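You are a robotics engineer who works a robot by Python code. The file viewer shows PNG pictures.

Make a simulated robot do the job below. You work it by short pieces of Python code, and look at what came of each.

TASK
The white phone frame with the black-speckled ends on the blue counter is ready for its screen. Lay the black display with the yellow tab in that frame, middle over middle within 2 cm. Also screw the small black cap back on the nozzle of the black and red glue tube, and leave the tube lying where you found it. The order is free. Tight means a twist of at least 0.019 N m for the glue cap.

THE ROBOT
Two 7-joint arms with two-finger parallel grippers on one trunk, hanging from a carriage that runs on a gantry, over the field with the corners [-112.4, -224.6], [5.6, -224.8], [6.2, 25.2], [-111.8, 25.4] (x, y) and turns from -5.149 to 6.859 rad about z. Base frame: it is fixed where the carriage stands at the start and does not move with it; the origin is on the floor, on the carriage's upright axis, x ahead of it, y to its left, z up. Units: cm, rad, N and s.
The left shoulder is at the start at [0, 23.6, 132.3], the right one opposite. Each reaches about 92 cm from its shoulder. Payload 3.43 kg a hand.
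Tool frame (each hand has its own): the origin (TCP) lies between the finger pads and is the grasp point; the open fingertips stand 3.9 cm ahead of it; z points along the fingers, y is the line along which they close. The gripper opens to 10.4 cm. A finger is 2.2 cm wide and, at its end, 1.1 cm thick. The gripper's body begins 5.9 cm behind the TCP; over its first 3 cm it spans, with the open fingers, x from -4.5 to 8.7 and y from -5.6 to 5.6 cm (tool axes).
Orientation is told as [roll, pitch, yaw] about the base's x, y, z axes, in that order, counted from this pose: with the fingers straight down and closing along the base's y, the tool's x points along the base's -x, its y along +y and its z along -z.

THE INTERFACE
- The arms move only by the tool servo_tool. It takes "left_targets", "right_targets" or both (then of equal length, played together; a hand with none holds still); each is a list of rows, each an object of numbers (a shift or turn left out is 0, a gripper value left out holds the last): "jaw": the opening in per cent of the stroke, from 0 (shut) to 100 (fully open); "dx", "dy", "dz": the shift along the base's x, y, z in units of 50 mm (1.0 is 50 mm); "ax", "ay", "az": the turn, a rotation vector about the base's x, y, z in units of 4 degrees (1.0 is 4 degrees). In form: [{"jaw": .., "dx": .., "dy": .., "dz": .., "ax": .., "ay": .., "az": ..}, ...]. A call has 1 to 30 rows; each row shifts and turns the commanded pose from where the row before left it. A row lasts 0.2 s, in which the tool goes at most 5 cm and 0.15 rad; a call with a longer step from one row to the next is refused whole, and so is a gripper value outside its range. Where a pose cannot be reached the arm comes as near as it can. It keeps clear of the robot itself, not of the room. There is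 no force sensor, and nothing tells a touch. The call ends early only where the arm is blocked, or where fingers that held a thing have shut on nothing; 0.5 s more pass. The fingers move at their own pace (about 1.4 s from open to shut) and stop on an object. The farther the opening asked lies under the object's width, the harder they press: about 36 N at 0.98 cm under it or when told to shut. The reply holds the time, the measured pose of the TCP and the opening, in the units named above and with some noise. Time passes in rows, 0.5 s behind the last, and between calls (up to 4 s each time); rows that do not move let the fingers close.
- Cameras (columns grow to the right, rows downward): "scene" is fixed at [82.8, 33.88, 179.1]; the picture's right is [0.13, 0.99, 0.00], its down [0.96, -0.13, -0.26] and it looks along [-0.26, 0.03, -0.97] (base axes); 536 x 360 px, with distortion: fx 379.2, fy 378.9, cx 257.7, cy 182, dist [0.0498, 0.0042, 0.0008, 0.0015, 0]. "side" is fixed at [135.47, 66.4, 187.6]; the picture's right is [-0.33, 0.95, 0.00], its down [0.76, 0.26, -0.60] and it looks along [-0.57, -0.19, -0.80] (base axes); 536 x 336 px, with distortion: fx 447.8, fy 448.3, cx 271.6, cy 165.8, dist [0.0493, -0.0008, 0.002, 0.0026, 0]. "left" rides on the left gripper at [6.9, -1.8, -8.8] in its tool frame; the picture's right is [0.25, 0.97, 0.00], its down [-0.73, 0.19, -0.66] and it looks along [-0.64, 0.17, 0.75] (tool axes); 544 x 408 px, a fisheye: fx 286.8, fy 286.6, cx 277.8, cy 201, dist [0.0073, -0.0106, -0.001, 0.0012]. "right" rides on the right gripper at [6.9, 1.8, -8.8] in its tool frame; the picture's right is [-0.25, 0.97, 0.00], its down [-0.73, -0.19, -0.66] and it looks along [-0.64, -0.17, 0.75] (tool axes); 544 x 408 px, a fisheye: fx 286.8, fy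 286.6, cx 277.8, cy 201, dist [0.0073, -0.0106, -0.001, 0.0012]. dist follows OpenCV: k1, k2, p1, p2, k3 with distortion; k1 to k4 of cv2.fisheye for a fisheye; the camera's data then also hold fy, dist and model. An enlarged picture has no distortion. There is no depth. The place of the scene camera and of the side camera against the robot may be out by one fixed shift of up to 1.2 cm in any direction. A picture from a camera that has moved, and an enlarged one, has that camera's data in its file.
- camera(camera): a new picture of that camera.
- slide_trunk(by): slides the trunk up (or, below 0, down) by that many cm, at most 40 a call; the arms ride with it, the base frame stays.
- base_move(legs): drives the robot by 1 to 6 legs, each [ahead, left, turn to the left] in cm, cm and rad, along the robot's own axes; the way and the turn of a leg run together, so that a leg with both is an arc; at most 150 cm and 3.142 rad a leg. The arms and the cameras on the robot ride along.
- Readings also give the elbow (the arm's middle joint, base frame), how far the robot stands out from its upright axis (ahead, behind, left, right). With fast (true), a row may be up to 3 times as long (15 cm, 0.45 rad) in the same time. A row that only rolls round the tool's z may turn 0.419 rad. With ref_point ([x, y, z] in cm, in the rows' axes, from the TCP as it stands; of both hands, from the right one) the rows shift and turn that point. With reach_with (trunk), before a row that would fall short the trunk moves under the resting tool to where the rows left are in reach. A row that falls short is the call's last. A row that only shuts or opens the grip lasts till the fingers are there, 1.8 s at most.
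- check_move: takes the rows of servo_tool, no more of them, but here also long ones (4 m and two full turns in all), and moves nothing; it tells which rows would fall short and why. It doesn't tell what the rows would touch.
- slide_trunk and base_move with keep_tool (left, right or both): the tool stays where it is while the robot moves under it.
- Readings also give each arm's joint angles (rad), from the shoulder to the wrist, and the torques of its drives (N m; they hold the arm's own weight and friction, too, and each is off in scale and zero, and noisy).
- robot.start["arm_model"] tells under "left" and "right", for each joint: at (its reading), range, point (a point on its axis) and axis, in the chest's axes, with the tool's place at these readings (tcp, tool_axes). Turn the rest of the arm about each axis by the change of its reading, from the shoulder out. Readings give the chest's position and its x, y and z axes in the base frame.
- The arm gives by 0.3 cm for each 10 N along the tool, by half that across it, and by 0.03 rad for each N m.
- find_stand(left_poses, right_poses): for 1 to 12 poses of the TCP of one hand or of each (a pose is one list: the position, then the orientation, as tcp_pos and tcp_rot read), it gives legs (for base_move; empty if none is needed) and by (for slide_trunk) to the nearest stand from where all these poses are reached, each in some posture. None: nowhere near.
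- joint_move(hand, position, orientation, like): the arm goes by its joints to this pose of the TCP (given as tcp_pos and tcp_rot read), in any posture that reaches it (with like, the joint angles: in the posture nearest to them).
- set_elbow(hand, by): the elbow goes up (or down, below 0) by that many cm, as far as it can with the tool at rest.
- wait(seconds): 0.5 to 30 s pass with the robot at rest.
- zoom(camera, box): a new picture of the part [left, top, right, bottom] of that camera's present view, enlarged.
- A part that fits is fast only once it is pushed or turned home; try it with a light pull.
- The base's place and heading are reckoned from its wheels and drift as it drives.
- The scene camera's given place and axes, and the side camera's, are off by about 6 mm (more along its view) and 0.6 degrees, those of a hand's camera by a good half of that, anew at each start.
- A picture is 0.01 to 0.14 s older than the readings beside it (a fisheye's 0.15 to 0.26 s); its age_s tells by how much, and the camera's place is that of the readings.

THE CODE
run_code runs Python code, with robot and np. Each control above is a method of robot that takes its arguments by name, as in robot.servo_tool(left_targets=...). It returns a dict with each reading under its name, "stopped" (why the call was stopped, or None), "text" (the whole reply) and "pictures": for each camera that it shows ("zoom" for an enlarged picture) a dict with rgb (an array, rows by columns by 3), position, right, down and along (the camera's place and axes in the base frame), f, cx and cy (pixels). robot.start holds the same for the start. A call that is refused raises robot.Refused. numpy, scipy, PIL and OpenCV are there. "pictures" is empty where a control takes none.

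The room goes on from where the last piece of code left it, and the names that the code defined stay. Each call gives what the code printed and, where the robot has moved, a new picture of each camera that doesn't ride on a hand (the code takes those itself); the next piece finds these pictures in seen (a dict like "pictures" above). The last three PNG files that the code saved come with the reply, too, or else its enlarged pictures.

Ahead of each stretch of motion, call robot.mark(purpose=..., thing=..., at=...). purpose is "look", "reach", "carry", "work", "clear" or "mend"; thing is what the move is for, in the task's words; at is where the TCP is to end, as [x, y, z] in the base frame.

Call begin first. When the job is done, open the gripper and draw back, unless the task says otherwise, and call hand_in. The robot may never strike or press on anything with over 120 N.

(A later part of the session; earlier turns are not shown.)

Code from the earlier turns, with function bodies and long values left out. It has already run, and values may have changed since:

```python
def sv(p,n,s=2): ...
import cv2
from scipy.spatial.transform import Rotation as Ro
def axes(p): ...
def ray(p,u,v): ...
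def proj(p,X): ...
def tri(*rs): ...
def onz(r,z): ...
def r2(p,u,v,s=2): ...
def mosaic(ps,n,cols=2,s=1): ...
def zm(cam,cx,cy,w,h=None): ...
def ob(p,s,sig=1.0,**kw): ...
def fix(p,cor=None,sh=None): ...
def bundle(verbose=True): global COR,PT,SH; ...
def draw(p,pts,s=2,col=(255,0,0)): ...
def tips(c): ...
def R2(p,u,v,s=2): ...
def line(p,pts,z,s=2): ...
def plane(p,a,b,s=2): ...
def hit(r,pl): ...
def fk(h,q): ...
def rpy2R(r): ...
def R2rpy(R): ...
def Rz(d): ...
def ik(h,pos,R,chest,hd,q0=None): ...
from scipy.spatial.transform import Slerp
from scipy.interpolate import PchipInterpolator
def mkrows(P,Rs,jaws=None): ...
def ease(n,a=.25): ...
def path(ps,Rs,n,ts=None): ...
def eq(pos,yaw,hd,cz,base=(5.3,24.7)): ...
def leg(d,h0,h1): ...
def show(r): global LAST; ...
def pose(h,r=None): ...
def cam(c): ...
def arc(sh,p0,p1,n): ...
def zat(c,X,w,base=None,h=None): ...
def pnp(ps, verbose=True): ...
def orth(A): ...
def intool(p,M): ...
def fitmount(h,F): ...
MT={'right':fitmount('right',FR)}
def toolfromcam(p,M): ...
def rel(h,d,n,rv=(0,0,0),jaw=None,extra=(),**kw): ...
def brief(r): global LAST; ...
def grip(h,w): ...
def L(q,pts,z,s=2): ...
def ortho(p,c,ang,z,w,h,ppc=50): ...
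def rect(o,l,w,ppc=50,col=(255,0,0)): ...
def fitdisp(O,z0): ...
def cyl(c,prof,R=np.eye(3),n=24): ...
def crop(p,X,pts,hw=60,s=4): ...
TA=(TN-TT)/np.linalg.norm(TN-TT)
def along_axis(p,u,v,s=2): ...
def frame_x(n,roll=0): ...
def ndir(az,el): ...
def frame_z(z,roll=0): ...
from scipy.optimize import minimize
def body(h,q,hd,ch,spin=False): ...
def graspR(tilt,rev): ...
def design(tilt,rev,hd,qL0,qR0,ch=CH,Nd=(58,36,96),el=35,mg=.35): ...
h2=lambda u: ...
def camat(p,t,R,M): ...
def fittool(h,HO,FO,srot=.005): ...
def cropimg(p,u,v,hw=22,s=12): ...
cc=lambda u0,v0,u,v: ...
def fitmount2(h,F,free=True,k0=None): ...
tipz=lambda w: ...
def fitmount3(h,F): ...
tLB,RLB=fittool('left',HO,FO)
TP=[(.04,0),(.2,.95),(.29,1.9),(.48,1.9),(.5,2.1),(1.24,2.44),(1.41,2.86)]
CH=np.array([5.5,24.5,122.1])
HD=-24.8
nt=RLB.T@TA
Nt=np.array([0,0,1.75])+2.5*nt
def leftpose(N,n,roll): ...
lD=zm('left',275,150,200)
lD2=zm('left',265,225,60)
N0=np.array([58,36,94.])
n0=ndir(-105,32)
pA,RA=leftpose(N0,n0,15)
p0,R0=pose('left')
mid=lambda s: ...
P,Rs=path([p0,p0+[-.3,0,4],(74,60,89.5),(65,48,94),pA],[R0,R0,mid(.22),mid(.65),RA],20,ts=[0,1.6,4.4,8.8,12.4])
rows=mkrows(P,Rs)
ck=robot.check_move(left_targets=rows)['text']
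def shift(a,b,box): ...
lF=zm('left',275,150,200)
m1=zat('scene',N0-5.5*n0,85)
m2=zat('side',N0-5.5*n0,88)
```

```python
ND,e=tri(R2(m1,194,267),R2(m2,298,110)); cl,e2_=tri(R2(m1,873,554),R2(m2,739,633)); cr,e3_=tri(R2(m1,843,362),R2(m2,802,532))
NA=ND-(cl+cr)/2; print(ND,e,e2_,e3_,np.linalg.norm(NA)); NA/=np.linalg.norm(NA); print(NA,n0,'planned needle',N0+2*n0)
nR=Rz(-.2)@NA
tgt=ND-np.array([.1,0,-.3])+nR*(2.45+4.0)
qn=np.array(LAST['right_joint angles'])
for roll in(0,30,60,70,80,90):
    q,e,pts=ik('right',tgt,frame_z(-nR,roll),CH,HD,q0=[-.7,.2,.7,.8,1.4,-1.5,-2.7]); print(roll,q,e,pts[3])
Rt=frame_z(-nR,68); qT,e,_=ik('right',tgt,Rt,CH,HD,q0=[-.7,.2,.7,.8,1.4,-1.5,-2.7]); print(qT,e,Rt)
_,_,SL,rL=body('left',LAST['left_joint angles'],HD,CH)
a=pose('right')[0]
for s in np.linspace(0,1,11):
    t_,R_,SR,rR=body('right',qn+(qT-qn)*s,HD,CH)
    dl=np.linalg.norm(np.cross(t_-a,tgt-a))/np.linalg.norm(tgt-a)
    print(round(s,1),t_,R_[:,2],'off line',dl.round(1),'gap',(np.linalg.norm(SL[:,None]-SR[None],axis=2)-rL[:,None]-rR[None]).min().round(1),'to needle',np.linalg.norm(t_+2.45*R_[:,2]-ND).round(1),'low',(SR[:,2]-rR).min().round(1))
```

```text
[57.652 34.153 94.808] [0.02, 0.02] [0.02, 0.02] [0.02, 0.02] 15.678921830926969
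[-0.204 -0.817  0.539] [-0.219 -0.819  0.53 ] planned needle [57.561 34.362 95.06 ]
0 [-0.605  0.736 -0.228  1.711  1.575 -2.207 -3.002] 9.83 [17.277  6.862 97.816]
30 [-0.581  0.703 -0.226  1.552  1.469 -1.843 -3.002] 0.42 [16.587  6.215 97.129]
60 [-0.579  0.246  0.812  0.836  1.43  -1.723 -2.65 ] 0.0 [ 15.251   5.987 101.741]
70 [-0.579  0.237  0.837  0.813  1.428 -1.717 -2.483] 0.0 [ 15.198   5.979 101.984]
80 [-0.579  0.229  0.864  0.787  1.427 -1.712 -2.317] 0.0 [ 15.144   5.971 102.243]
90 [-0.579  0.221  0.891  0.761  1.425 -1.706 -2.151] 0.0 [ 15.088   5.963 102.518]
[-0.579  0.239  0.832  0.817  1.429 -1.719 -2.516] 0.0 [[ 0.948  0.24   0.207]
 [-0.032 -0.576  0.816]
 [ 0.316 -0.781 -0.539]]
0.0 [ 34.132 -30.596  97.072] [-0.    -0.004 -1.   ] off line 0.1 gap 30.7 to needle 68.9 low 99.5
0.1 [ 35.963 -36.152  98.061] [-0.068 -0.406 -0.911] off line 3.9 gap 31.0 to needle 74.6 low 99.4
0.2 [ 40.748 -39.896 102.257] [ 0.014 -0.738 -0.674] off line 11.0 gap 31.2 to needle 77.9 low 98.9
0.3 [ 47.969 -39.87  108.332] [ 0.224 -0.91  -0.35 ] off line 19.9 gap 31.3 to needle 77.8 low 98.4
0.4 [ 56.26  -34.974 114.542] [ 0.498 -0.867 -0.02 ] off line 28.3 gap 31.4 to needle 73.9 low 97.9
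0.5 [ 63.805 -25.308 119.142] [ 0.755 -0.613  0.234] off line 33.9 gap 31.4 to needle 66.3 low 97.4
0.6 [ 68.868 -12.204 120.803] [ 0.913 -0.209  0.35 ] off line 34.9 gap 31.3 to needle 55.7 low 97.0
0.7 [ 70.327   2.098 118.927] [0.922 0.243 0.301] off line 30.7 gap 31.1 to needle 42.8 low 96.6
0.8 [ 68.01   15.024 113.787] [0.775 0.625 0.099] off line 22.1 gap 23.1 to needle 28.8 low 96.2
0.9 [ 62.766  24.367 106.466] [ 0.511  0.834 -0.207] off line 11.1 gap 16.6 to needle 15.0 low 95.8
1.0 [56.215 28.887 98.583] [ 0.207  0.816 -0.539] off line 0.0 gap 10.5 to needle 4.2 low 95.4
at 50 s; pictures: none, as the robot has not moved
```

```python
Rt=frame_z(-nR,50); tgt=ND-np.array([.1,0,-.3])+nR*(2.45+8.0)
qT,e,_=ik('right',tgt,Rt,CH,HD,q0=[-.6,.25,.8,.85,1.4,-1.7,-2.8]); print(qT,e)
robot.mark(purpose='carry',thing='small black cap',at=[float(v) for v in ND+nR*.5])
try:
    r=robot.joint_move(hand='right',position=[float(v) for v in tgt],orientation=[float(v) for v in R2rpy(Rt)],like=[float(v) for v in qT]); show(r)
except robot.Refused as ex: print('refused',ex)
```

```text
[-0.523  0.202  0.864  0.887  1.496 -1.829 -2.762] 0.0
refused it found no way there; nothing moved
at 50 s; pictures: scene, side
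```

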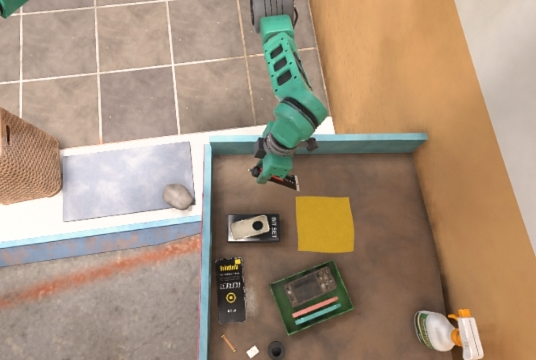

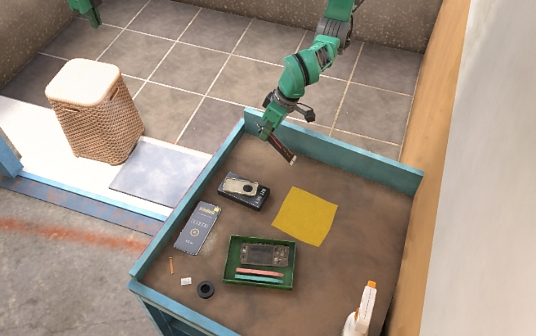

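```python
tgt=ND-np.array([.1,0,-.3])+nR*(2.45+5.0)
qT,e,_=ik('right',tgt,Rt,CH,HD,q0=[-.6,.25,.85,.8,1.4,-1.7,-2.8]); print(qT,e)
def sweep(qa,qb,n=9):
    B=[body('right',qa+(qb-qa)*s,HD,CH) for s in np.linspace(0,1,n)]; T=np.array([b[0] for b in B])
    off=np.linalg.norm(np.cross(T-T[0],T[-1]-T[0]),axis=1)/np.linalg.norm(T[-1]-T[0])
    return T,off.max(),np.linalg.norm(np.diff(T,axis=0),axis=1).sum(),min((b[2][:,2]-b[3]).min() for b in B)
def qm(x): return np.array([x[0],x[1],x[2],x[3],x[4],.45,-1.5])
def cost(x):
    q=qm(x); A=sweep(qn,q); B=sweep(q,qT)
    return A[2]+B[2]+6*(np.sum((q-qn)[:5]**2)+np.sum((q-qT)[:5]**2))+3*max(0,96-min(A[0][:,2].min(),B[0][:,2].min()))
s=minimize(cost,[-.2,-.3,1.1,1.0,2.0],method='Nelder-Mead',options=dict(maxiter=500)); qM=qm(s.x); print(qM)
for a,b in((qn,qM),(qM,qT)): print(*sweep(a,b))
tM,RM,_,_=body('right',qM,HD,CH); print(tM,RM[:,2],R2rpy(RM))
```

```text
[-0.566  0.221  0.862  0.816  1.443 -1.742 -2.82 ] 0.0
[-0.524 -0.508  1.29   0.943  1.545  0.45  -1.5  ]
[[ 34.132 -30.596  97.072]
 [ 35.152 -31.811  95.56 ]
 [ 37.416 -32.591  95.56 ]
 [ 40.95  -32.213  96.748]
 [ 45.467 -30.028  98.676]
 [ 50.401 -25.589 100.822]
 [ 54.982 -18.754 102.653]
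 [ 58.368  -9.749 103.69 ]
 [ 59.788   0.83  103.561]] 9.54945900746046 49.464294546929125 92.64540323234763
[[ 59.788   0.83  103.561]
 [ 62.058   6.248 105.618]
 [ 63.226  11.806 106.825]
 [ 63.372  17.088 107.127]
 [ 62.656  21.701 106.555]
 [ 61.3    25.308 105.234]
 [ 59.56   27.656 103.367]
 [ 57.709  28.59  101.226]
 [ 56.008  28.07   99.122]] 8.418939004524738 35.30276371061994 92.5227645686596
[ 59.788   0.83  103.561] [ 0.95  -0.292  0.109] [ 1.901 -1.228 -2.181]
at 50 s; pictures: none, as the robot has not moved
```

```python
fl=lambda a:[float(v) for v in a]
robot.mark(purpose='carry',thing='small black cap',at=fl(ND+nR*.5))
try:
    r=robot.joint_move(hand='right',position=fl(tM),orientation=fl(R2rpy(RM)),like=fl(qM)); brief(r)
    if not r['stopped']:
        T,off,_,low=sweep(np.array(r['right_joint angles']),qT,15); dmin=np.linalg.norm(T-ND,axis=1).min(); print(off,low,dmin)
        if dmin>6.5:
            r=robot.joint_move(hand='right',position=fl(tgt),orientation=fl(R2rpy(Rt)),like=fl(qT)); show(r)
except robot.Refused as ex: print('refused',ex)
```

```text
refused it found no way there; nothing moved
at 50 s; pictures: scene, side
```

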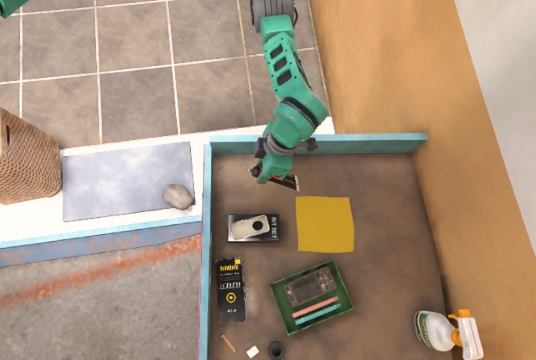

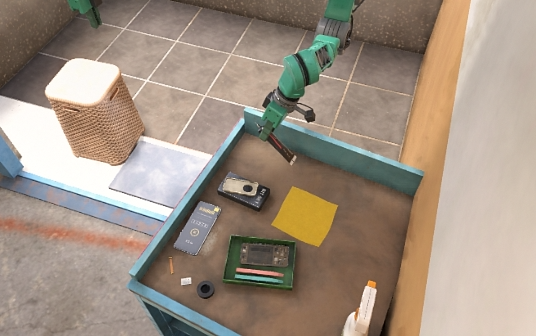

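```python
print(R2rpy(RA),LAST['left_tcp_rot'])
from scipy.interpolate import CubicSpline
def jpath(qs,ts,n,ez=True):
    sp=PchipInterpolator(ts,np.array(qs)); u=np.linspace(ts[0],ts[-1],200); B=[body('right',sp(v),HD,CH)[:2] for v in u]
    d=np.r_[0,np.cumsum([max(np.linalg.norm(B[i+1][0]-B[i][0])/5,Ro.from_matrix(B[i+1][1]@B[i][1].T).magnitude()/.15) for i in range(199)])]
    s=ease(n,.12) if ez else np.linspace(0,1,n+1)
    Q=sp(np.interp(s*d[-1],d,u)); B=[body('right',q,HD,CH)[:2] for q in Q]
    return np.array([b[0] for b in B]),np.array([b[1] for b in B]),Q,d[-1]
P,Rs,Q,d=jpath([qn,qM,qT],[0,1,2],30,False); print(d)
print(robot.check_move(right_targets=mkrows(P,Rs))['text'])
p0,R0=pose('right')
print(robot.check_move(right_targets=mkrows([p0,tM],[R0,RM]))['text'])
print(robot.check_move(right_targets=mkrows([p0,tgt],[R0,Rt]))['text'], Ro.from_matrix(Rt@R0.T).magnitude())
```

```text
[ 0.232 -0.294 -1.763] [0.238, -0.293, -1.767]
47.65596332741101
every row is in reach
right hand would fall short: row 1 (row 1: joint 5 at its end (1 is at the shoulder); short by 26.5 cm and 1.588 rad; another posture of the arm reaches the last pose; with reach_with the robot looks for a place from which the rows are in reach)
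right hand would fall short: row 1 (row 1: joint 5 at its end (1 is at the shoulder); short by 24.8 cm and 0.89 rad; another posture of the arm reaches the last pose; with reach_with the robot looks for a place from which the rows are in reach) 2.2501265566969346
at 50 s; pictures: scene, side
```

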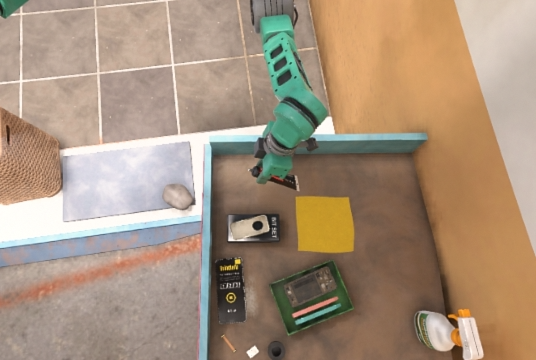

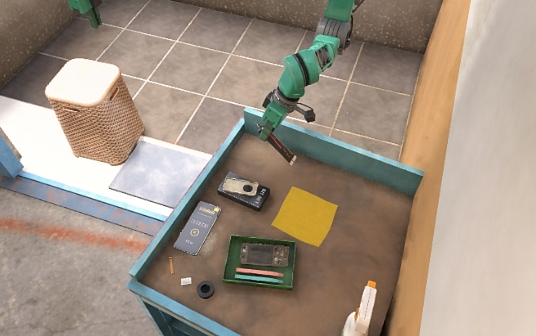

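```python
P,Rs,Q,d=jpath([qn,qM,qT],[0,1,2],26,False)
rv=Rs[-1][:,2]*np.degrees(1.3)/4
print(robot.check_move(right_targets=mkrows(P,Rs)+[dict(ax=rv[0],ay=rv[1],az=rv[2])]*4)['text'])
P,Rs,Q,d=jpath([qn,qM,qT],[0,1,2],56); rows=mkrows(P,Rs)
print(max(np.radians(4*np.linalg.norm([w['ax'],w['ay'],w['az']])) for w in rows),Q[30])
ck=robot.check_move(right_targets=rows[:30])['text']; print(ck)
if ck.startswith('every'):
    robot.mark(purpose='carry',thing='small black cap',at=fl(ND+nR*.5))
    r=robot.servo_tool(right_targets=rows[:30]); show(r)
```

```text
every row is in reach
0.14502607044376162 [-0.522 -0.508  1.294  0.943  1.549  0.489 -1.476]
every row is in reach
clock: 56.4
left_tcp_pos: [58.15, 38.68, 94.28]
left_tcp_rot: [0.239, -0.295, -1.769]
left_grip_width: 3.08
left_joint angles: [0.422, -0.59, 1.299, 1.381, 2.573, 2.403, 0.646]
left_joint torques: [-0.31, 9.44, 15.35, 8.64, 0.5, 0.14, 0.07]
left_elbow: [19.47, 45.72, 98.44]
right_tcp_pos: [59.52, -0.03, 103.36]
right_tcp_rot: [1.859, -1.181, -2.173]
right_grip_width: 1.0
right_joint angles: [-0.522, -0.553, 1.391, 0.848, 1.438, 0.483, -1.356]
right_joint torques: [0.07, 10.4, 15.54, 14.11, -0.58, 0.06, 0.03]
right_elbow: [1.23, 3.58, 100.3]
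right joints allow a turn about the tool's z of: [4.887, -1.745]
trunk travel left (down, up): [-23.6, 40.4]
robot x, y, heading: [5.38, 24.29, -0.43]
stands out: [61.7, 17.0, 45.5, 36.0]
chest position: [5.49, 24.38, 122.2]
chest axes: [[0.9083, -0.4184, 0.0001], [0.4184, 0.9083, 0.0], [-0.0001, 0.0001, 1.0]]
at 56 s; pictures: scene, side
```

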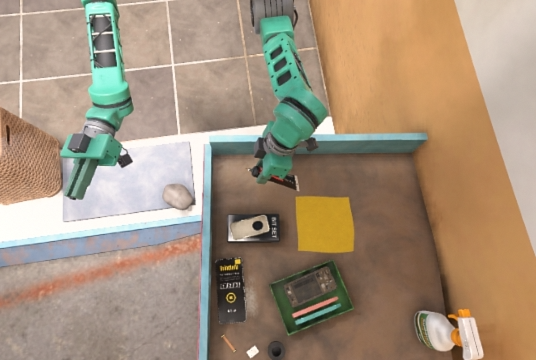

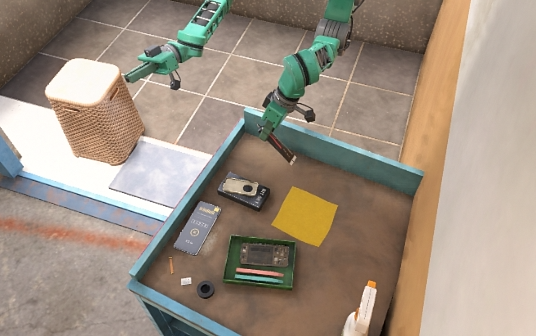

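```python
q1=np.array(LAST['right_joint angles'])
tg2=ND-np.array([.1,0,-.3])+nR*(2.45+2.0)
qT2,e,_=ik('right',tg2,Rt,CH,HD,q0=qT); print(qT2,e)
P,Rs,Q,d=jpath([q1,qT,qT2],[0,1,1.12],28); print(d,P[0],pose('right')[0])
P[0],Rs[0]=pose('right')
rows=mkrows(P,Rs); print(np.linalg.norm(np.diff(P,axis=0),axis=1),max(np.radians(4*np.linalg.norm([w['ax'],w['ay'],w['az']])) for w in rows))
print(np.linalg.norm(P+2.45*Rs[:,:,2]-ND,axis=1)[-8:])
last=rows.pop(); rows+=[{k:v*f for k,v in last.items()} for f in(.5,.33,.17)]
ck=robot.check_move(right_targets=rows)['text']; print(ck)
if ck.startswith('every'):
    r=robot.servo_tool(right_targets=rows); show(r)
```

```text
[-0.606  0.265  0.81   0.781  1.399 -1.664 -2.864] 0.0
22.439454800576478 [ 59.483   0.075 103.26 ] [ 59.52  -0.03 103.36]
[0.4   1.016 1.665 2.179 2.11  2.037 1.962 1.886 1.807 1.728 1.649 1.569 1.49  1.413 1.337 1.264 1.193 1.125 1.06  0.998 0.936 0.874 0.808 0.736
 0.701 1.094 2.031 0.676] 0.13640578190815983
[8.548 7.776 7.133 6.583 5.977 4.896 2.869 2.198]
every row is in reach
clock: 62.9
left_tcp_pos: [58.12, 38.68, 94.27]
left_tcp_rot: [0.239, -0.295, -1.769]
left_grip_width: 3.08
left_joint angles: [0.422, -0.604, 1.316, 1.367, 2.583, 2.388, 0.654]
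left_joint torques: [-0.62, 9.16, 15.14, 9.05, 0.46, 0.04, 0.07]
left_elbow: [19.59, 46.02, 98.89]
right_tcp_pos: [56.61, 30.55, 97.57]
right_tcp_rot: [-0.873, 0.573, -2.965]
right_grip_width: 1.0
right_joint angles: [-0.607, 0.269, 0.792, 0.796, 1.395, -1.663, -2.861]
right_joint torques: [0.52, 18.52, 15.94, 12.17, 0.7, 1.08, -0.08]
right_elbow: [15.54, 6.43, 101.81]
right joints allow a turn about the tool's z of: [6.109, -0.175]
trunk travel left (down, up): [-23.6, 40.4]
robot x, y, heading: [5.38, 24.29, -0.43]
stands out: [54.0, 17.2, 45.5, 33.5]
chest position: [5.49, 24.58, 122.28]
chest axes: [[0.9083, -0.4184, -0.0001], [0.4184, 0.9083, -0.0001], [0.0001, 0.0001, 1.0]]
at 63 s; pictures: scene, side
```

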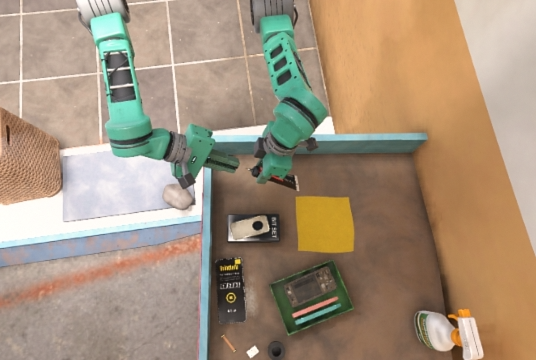

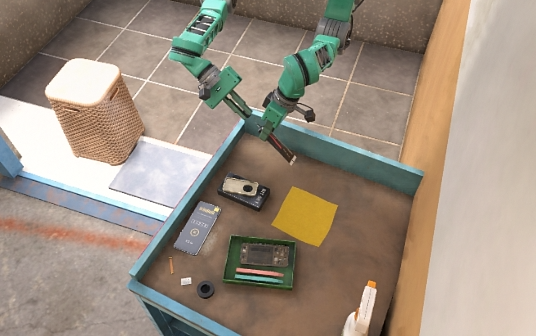

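```python
def views(k=1.0):
    c=ND+NA*k
    return zat('scene',c,44),zat('side',c,44),zm('left',258,240,110),zm('right',270,140,130)
V=views(1.3)
mosaic(V[:2],'a.png',cols=1,s=2); sv(V[2],'b.png'); sv(V[3],'c.png')
```

```text
tile 536 357
at 63 s; pictures: a.png, b.png, c.png
```

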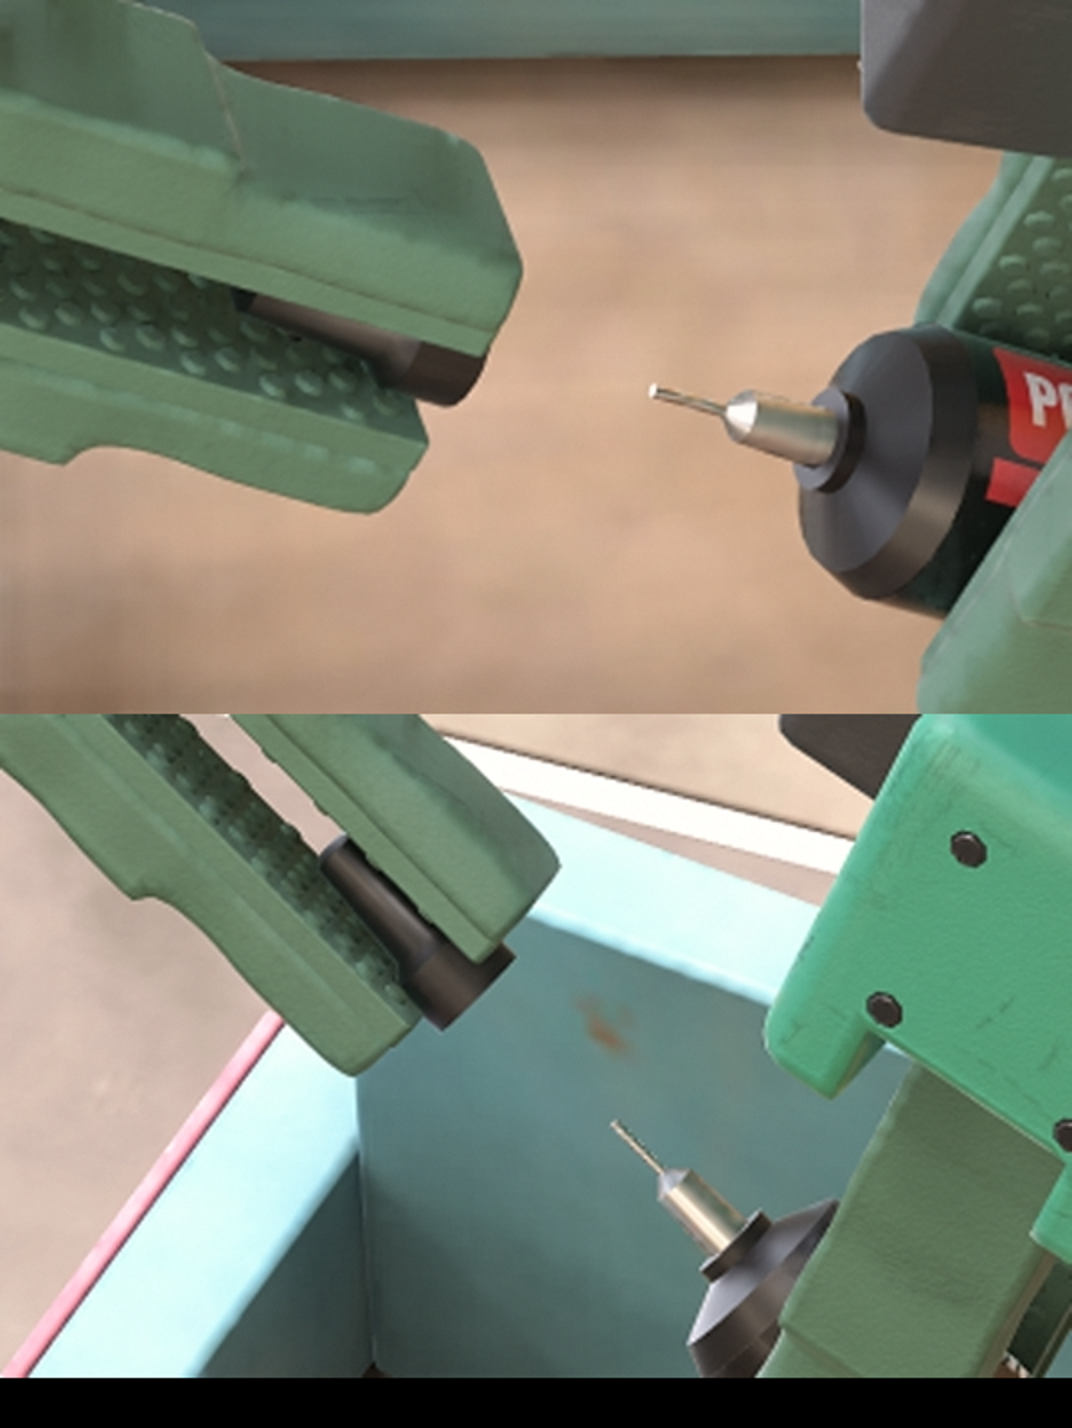

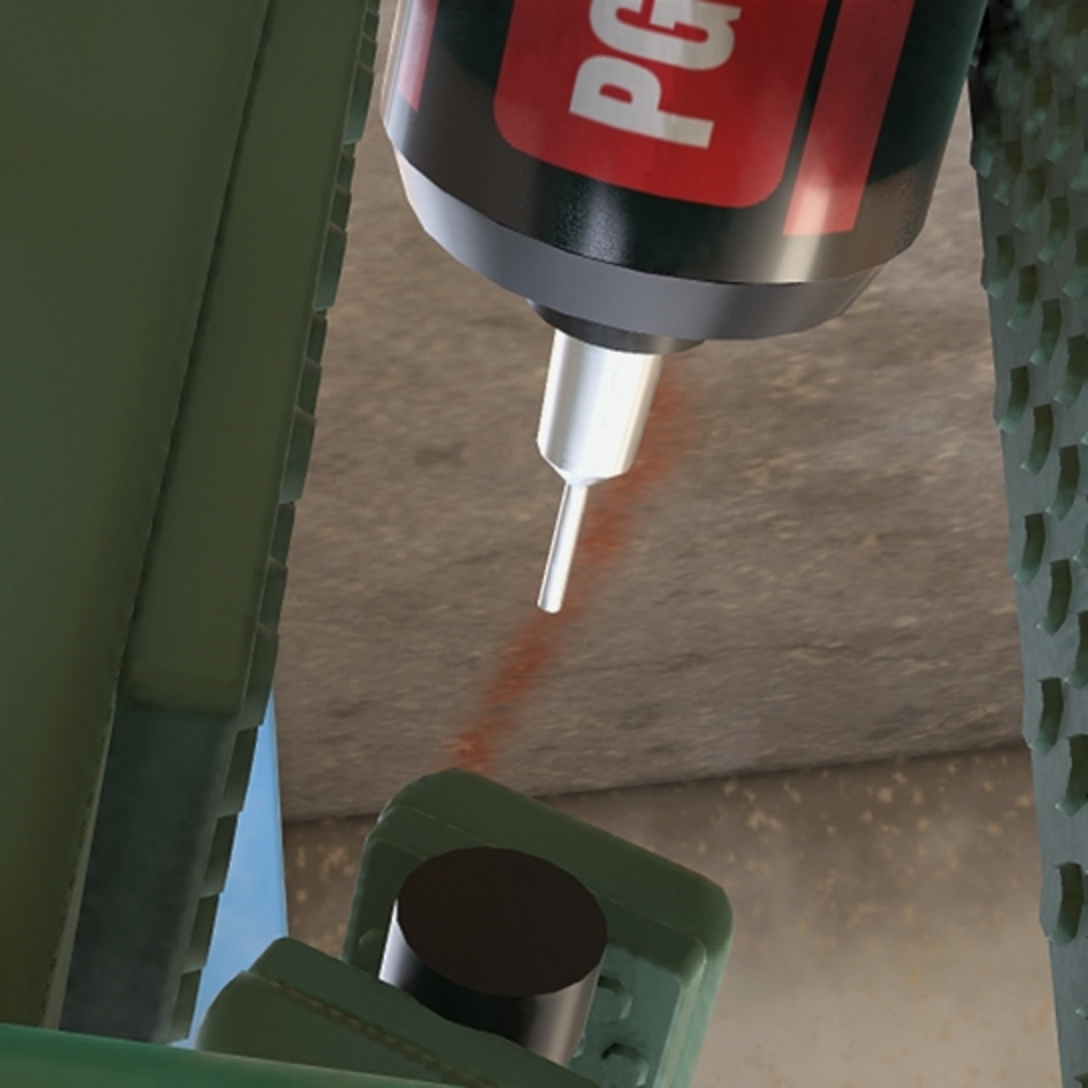

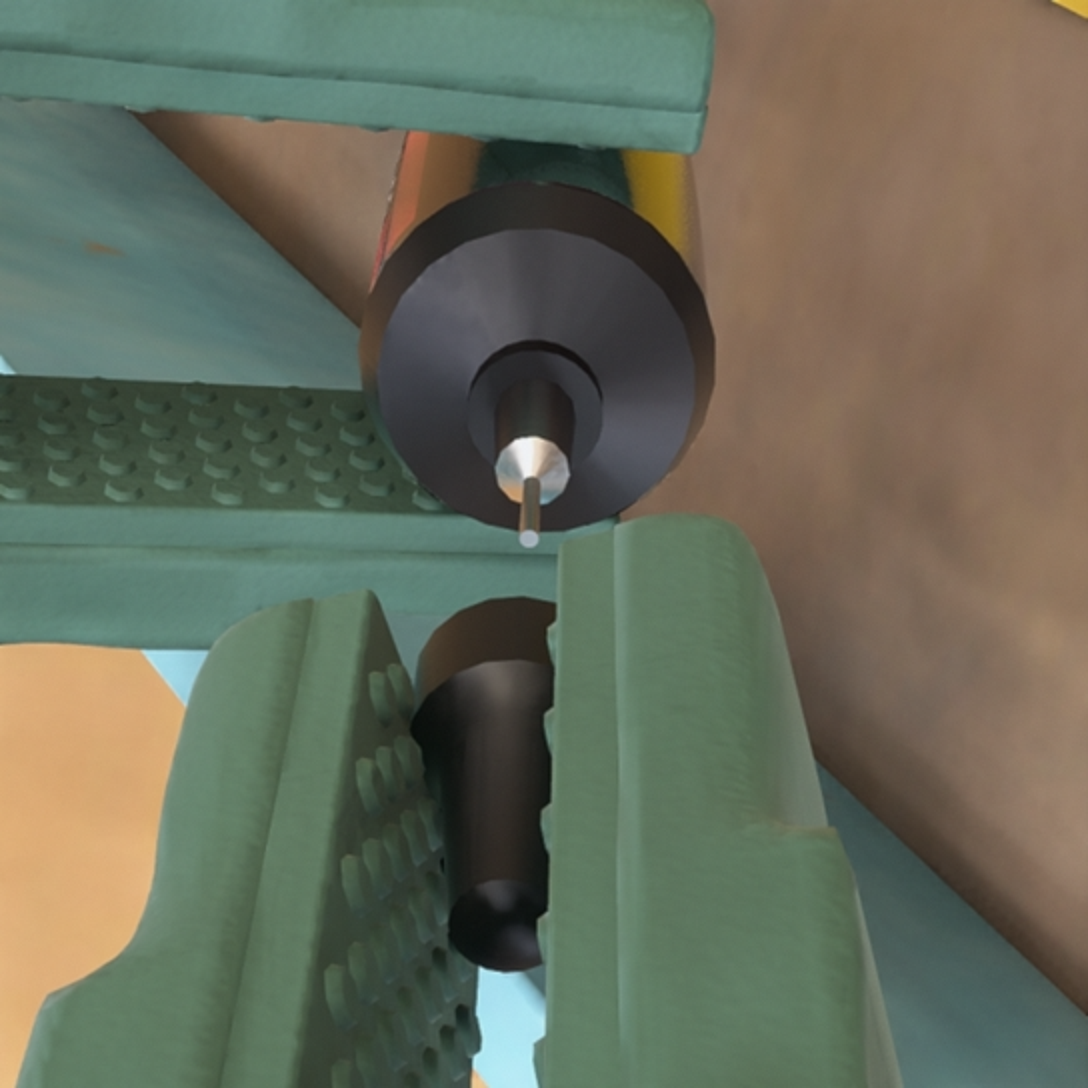

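```python
def place(V,uvs):
    # cameras, shifted so that each one's ray to the needle tip passes through the triangulated tip
    X,e=tri(R2(V[0],*uvs[0]),R2(V[1],*uvs[1])); C=[fix(V[0]),fix(V[1])]
    for h,p in(('left',V[2]),('right',V[3])):
        t,R=pose(h); C.append(camat(p,t+[.1,0,-.25],R,MT[h]))
    for c,uv in zip(C,uvs):
        o,d=r2(c,*uv); c['position']=c['position']+(X-o)-((X-o)@d)*d
    return X,C
ND,C=place(V,[(654,391),(616,410),(549,607),(529,538)])
CR,e=tri(r2(C[1],480,280),r2(C[2],503,922),r2(C[3],524,690)); 
CT,e2_=tri(r2(C[1],336,850-714),r2(C[3],508,926))
pR,RR=pose('right')
print('needle',ND,'rim',CR,e,'needle-rim in right tool',RR.T@(ND-CR),'cap axis',RR.T@(CR-CT),e2_,'tube axis',RR.T@-NA)
q=intool(V[3],MT['right']); o,d=r2(q,524,690); print('rim in tool',[o+d*(z-o[2])/d[2] for z in(2.4,2.5)])
CPF=[(.62,0),(.62,.7),(.3,2.3)]
pts=cyl(CR,CPF,frame_z(-RR[:,2]))+cyl(ND,TP,frame_z(-NA))
mosaic([draw(c,pts,2) for c in C[:2]],'a.png',cols=1)
mosaic([draw(c,pts,2) for c in C[2:3]],'b.png',cols=1);mosaic([draw(c,pts,2) for c in C[3:]],'c.png',cols=1)
```

```text
needle [57.661 34.172 94.845] rim [57.355 32.4   96.089] [0.02, 0.02, 0.03] needle-rim in right tool [-0.159 -0.031  2.181] cap axis [-0.026  0.002  2.304] [0.02, 0.02] tube axis [-0.002 -0.004  1.   ]
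rim in tool [array([0.065, 0.047, 2.4  ]), array([0.007, 0.028, 2.5  ])]
tile 1072 714
tile 1088 1088
tile 1088 1088
at 63 s; pictures: a.png, b.png, c.png
```

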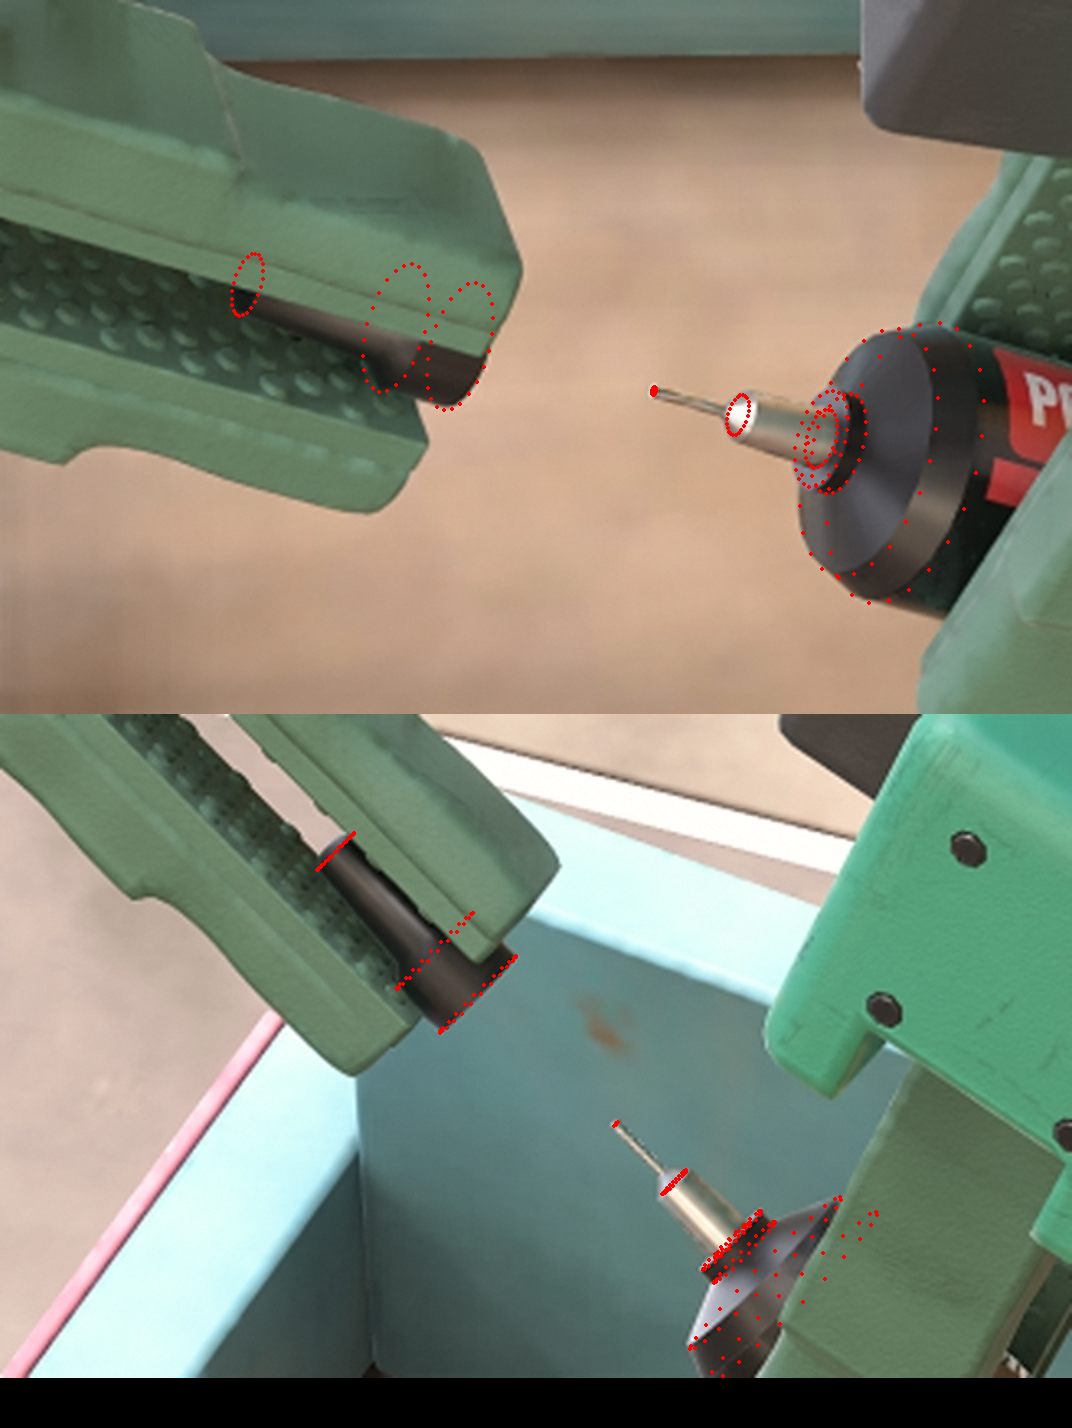

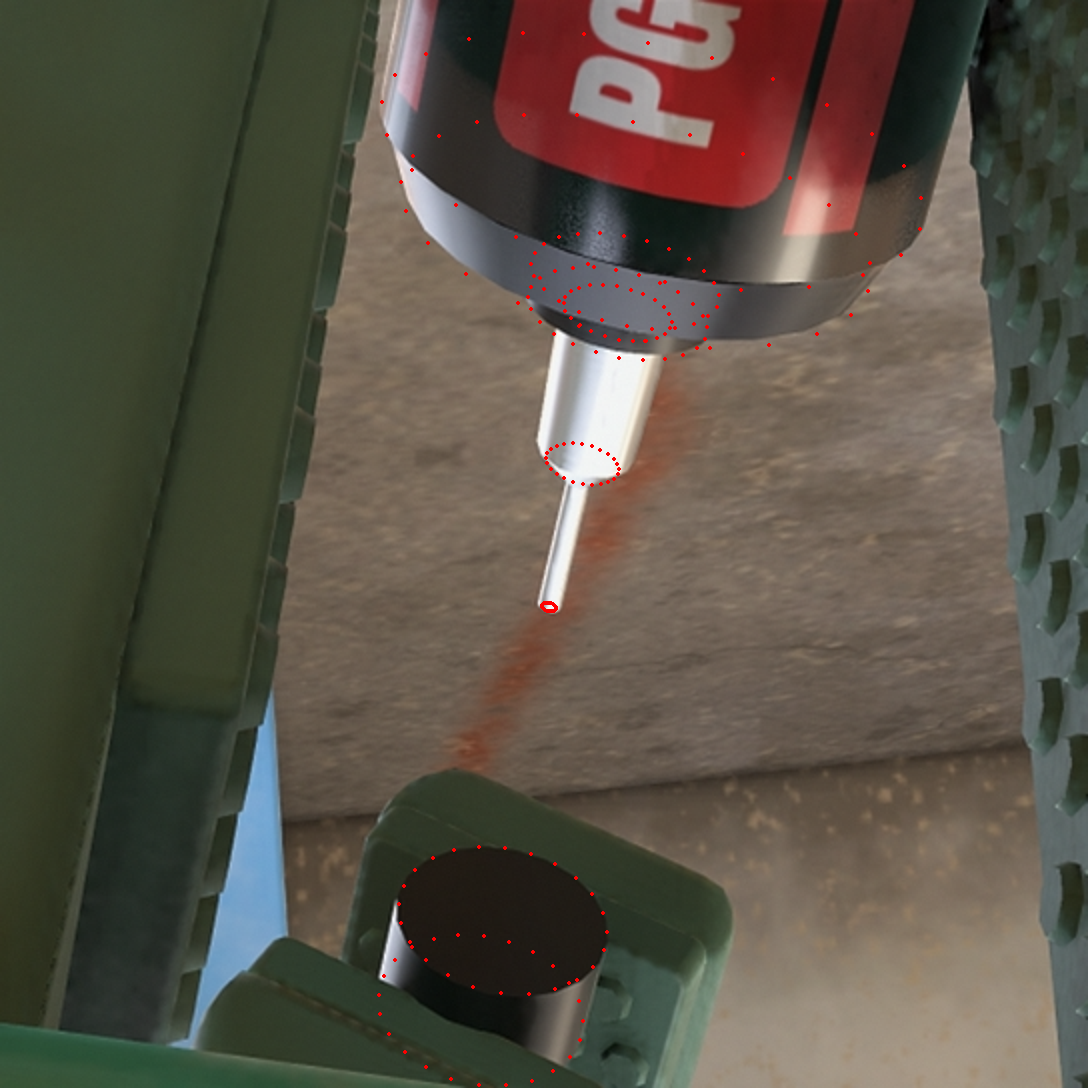

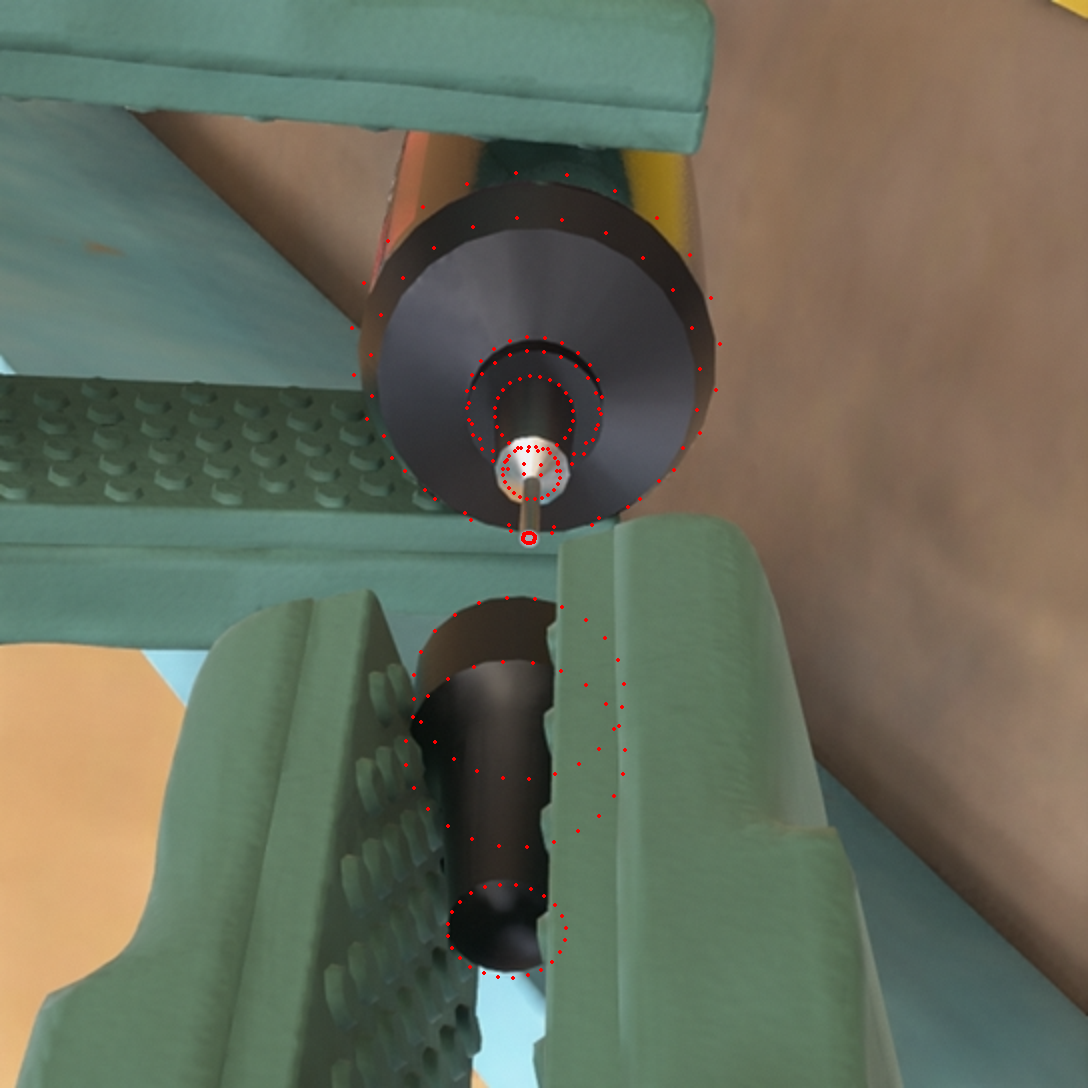

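```python
AX=-nR
def mv(pts,n):
    p0,R0=pose('right'); P,Rs=path([p0]+[p0+np.array(d) for d in pts],[R0]*(len(pts)+1),n)
    r=robot.servo_tool(right_targets=mkrows(P,Rs)); brief(r); return r
V0=V; C0=C; RR0=RR
lat=RR@[-.16,-.035,0]
r=mv([lat+1.5*AX,lat+2.75*AX],5)
```

```text
t 64.3 stopped None chest [5.49, 24.58, 122.28]
left [58.13, 38.68, 94.27] [0.239, -0.293, -1.769] w 3.08 q [0.422, -0.604, 1.316, 1.367, 2.583, 2.388, 0.654] tq [-0.19, 9.18, 15.57, 8.59, 0.5, 0.08, 0.03] el [19.59, 46.02, 98.89]
right [57.03, 32.98, 96.09] [-0.873, 0.573, -2.965] w 1.0 q [-0.646, 0.312, 0.742, 0.763, 1.356, -1.592, -2.899] tq [0.27, 17.97, 15.75, 13.46, 0.67, 1.03, -0.04] el [15.81, 7.11, 102.05]
at 64 s; pictures: scene, side
```

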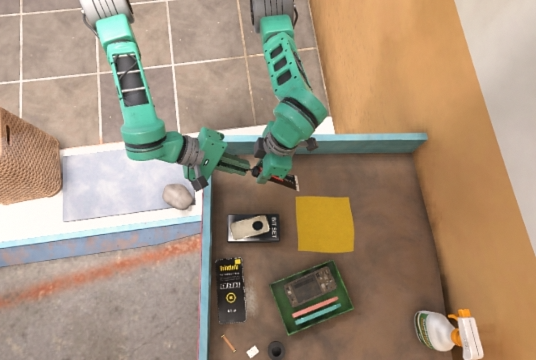

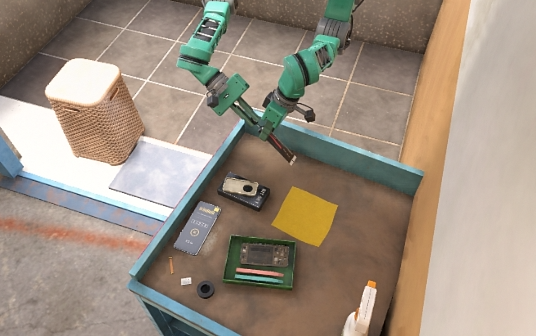

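```python
NDc=ND.copy()
def views():
    return zat('scene',NDc-NA*1.0,44),zat('side',NDc-NA*1.0,44),zm('left',258,240,110),zm('right',270,140,130)
def look(depth=None):
    V=views()
    print('tube in left hand',shift(V0[2],V[2],(230,0,450,170)),'cap in right hand',shift(V0[3],V[3],(205,380,275,500)))
    C=[fix(V[0]),fix(V[1]),dict(C0[2],rgb=V[2]['rgb'])]
    if depth is not None:
        pts=cyl(ND-NA*depth,CPF,frame_z(NA))+cyl(ND,TP[3:],frame_z(-NA))
        I=[draw(c,pts,2) for c in C]+[draw(C0[3]|{'rgb':V[3]['rgb']},cyl(CR,CPF,frame_z(-RR0[:,2])),2)]
        mosaic(I[:2],'a.png',cols=1); mosaic(I[2:3],'b.png',cols=1); mosaic(I[3:],'c.png',cols=1)
    else:
        mosaic(V[:2],'a.png',cols=1,s=2); sv(V[2],'b.png'); sv(V[3],'c.png')
    return V
V1=look(.57)
```

```text
tube in left hand [ 0.486 -0.031] cap in right hand [-0.04  -0.066]
tile 1072 714
tile 1088 1088
tile 1088 1088
at 64 s; pictures: a.png, b.png, c.png
```

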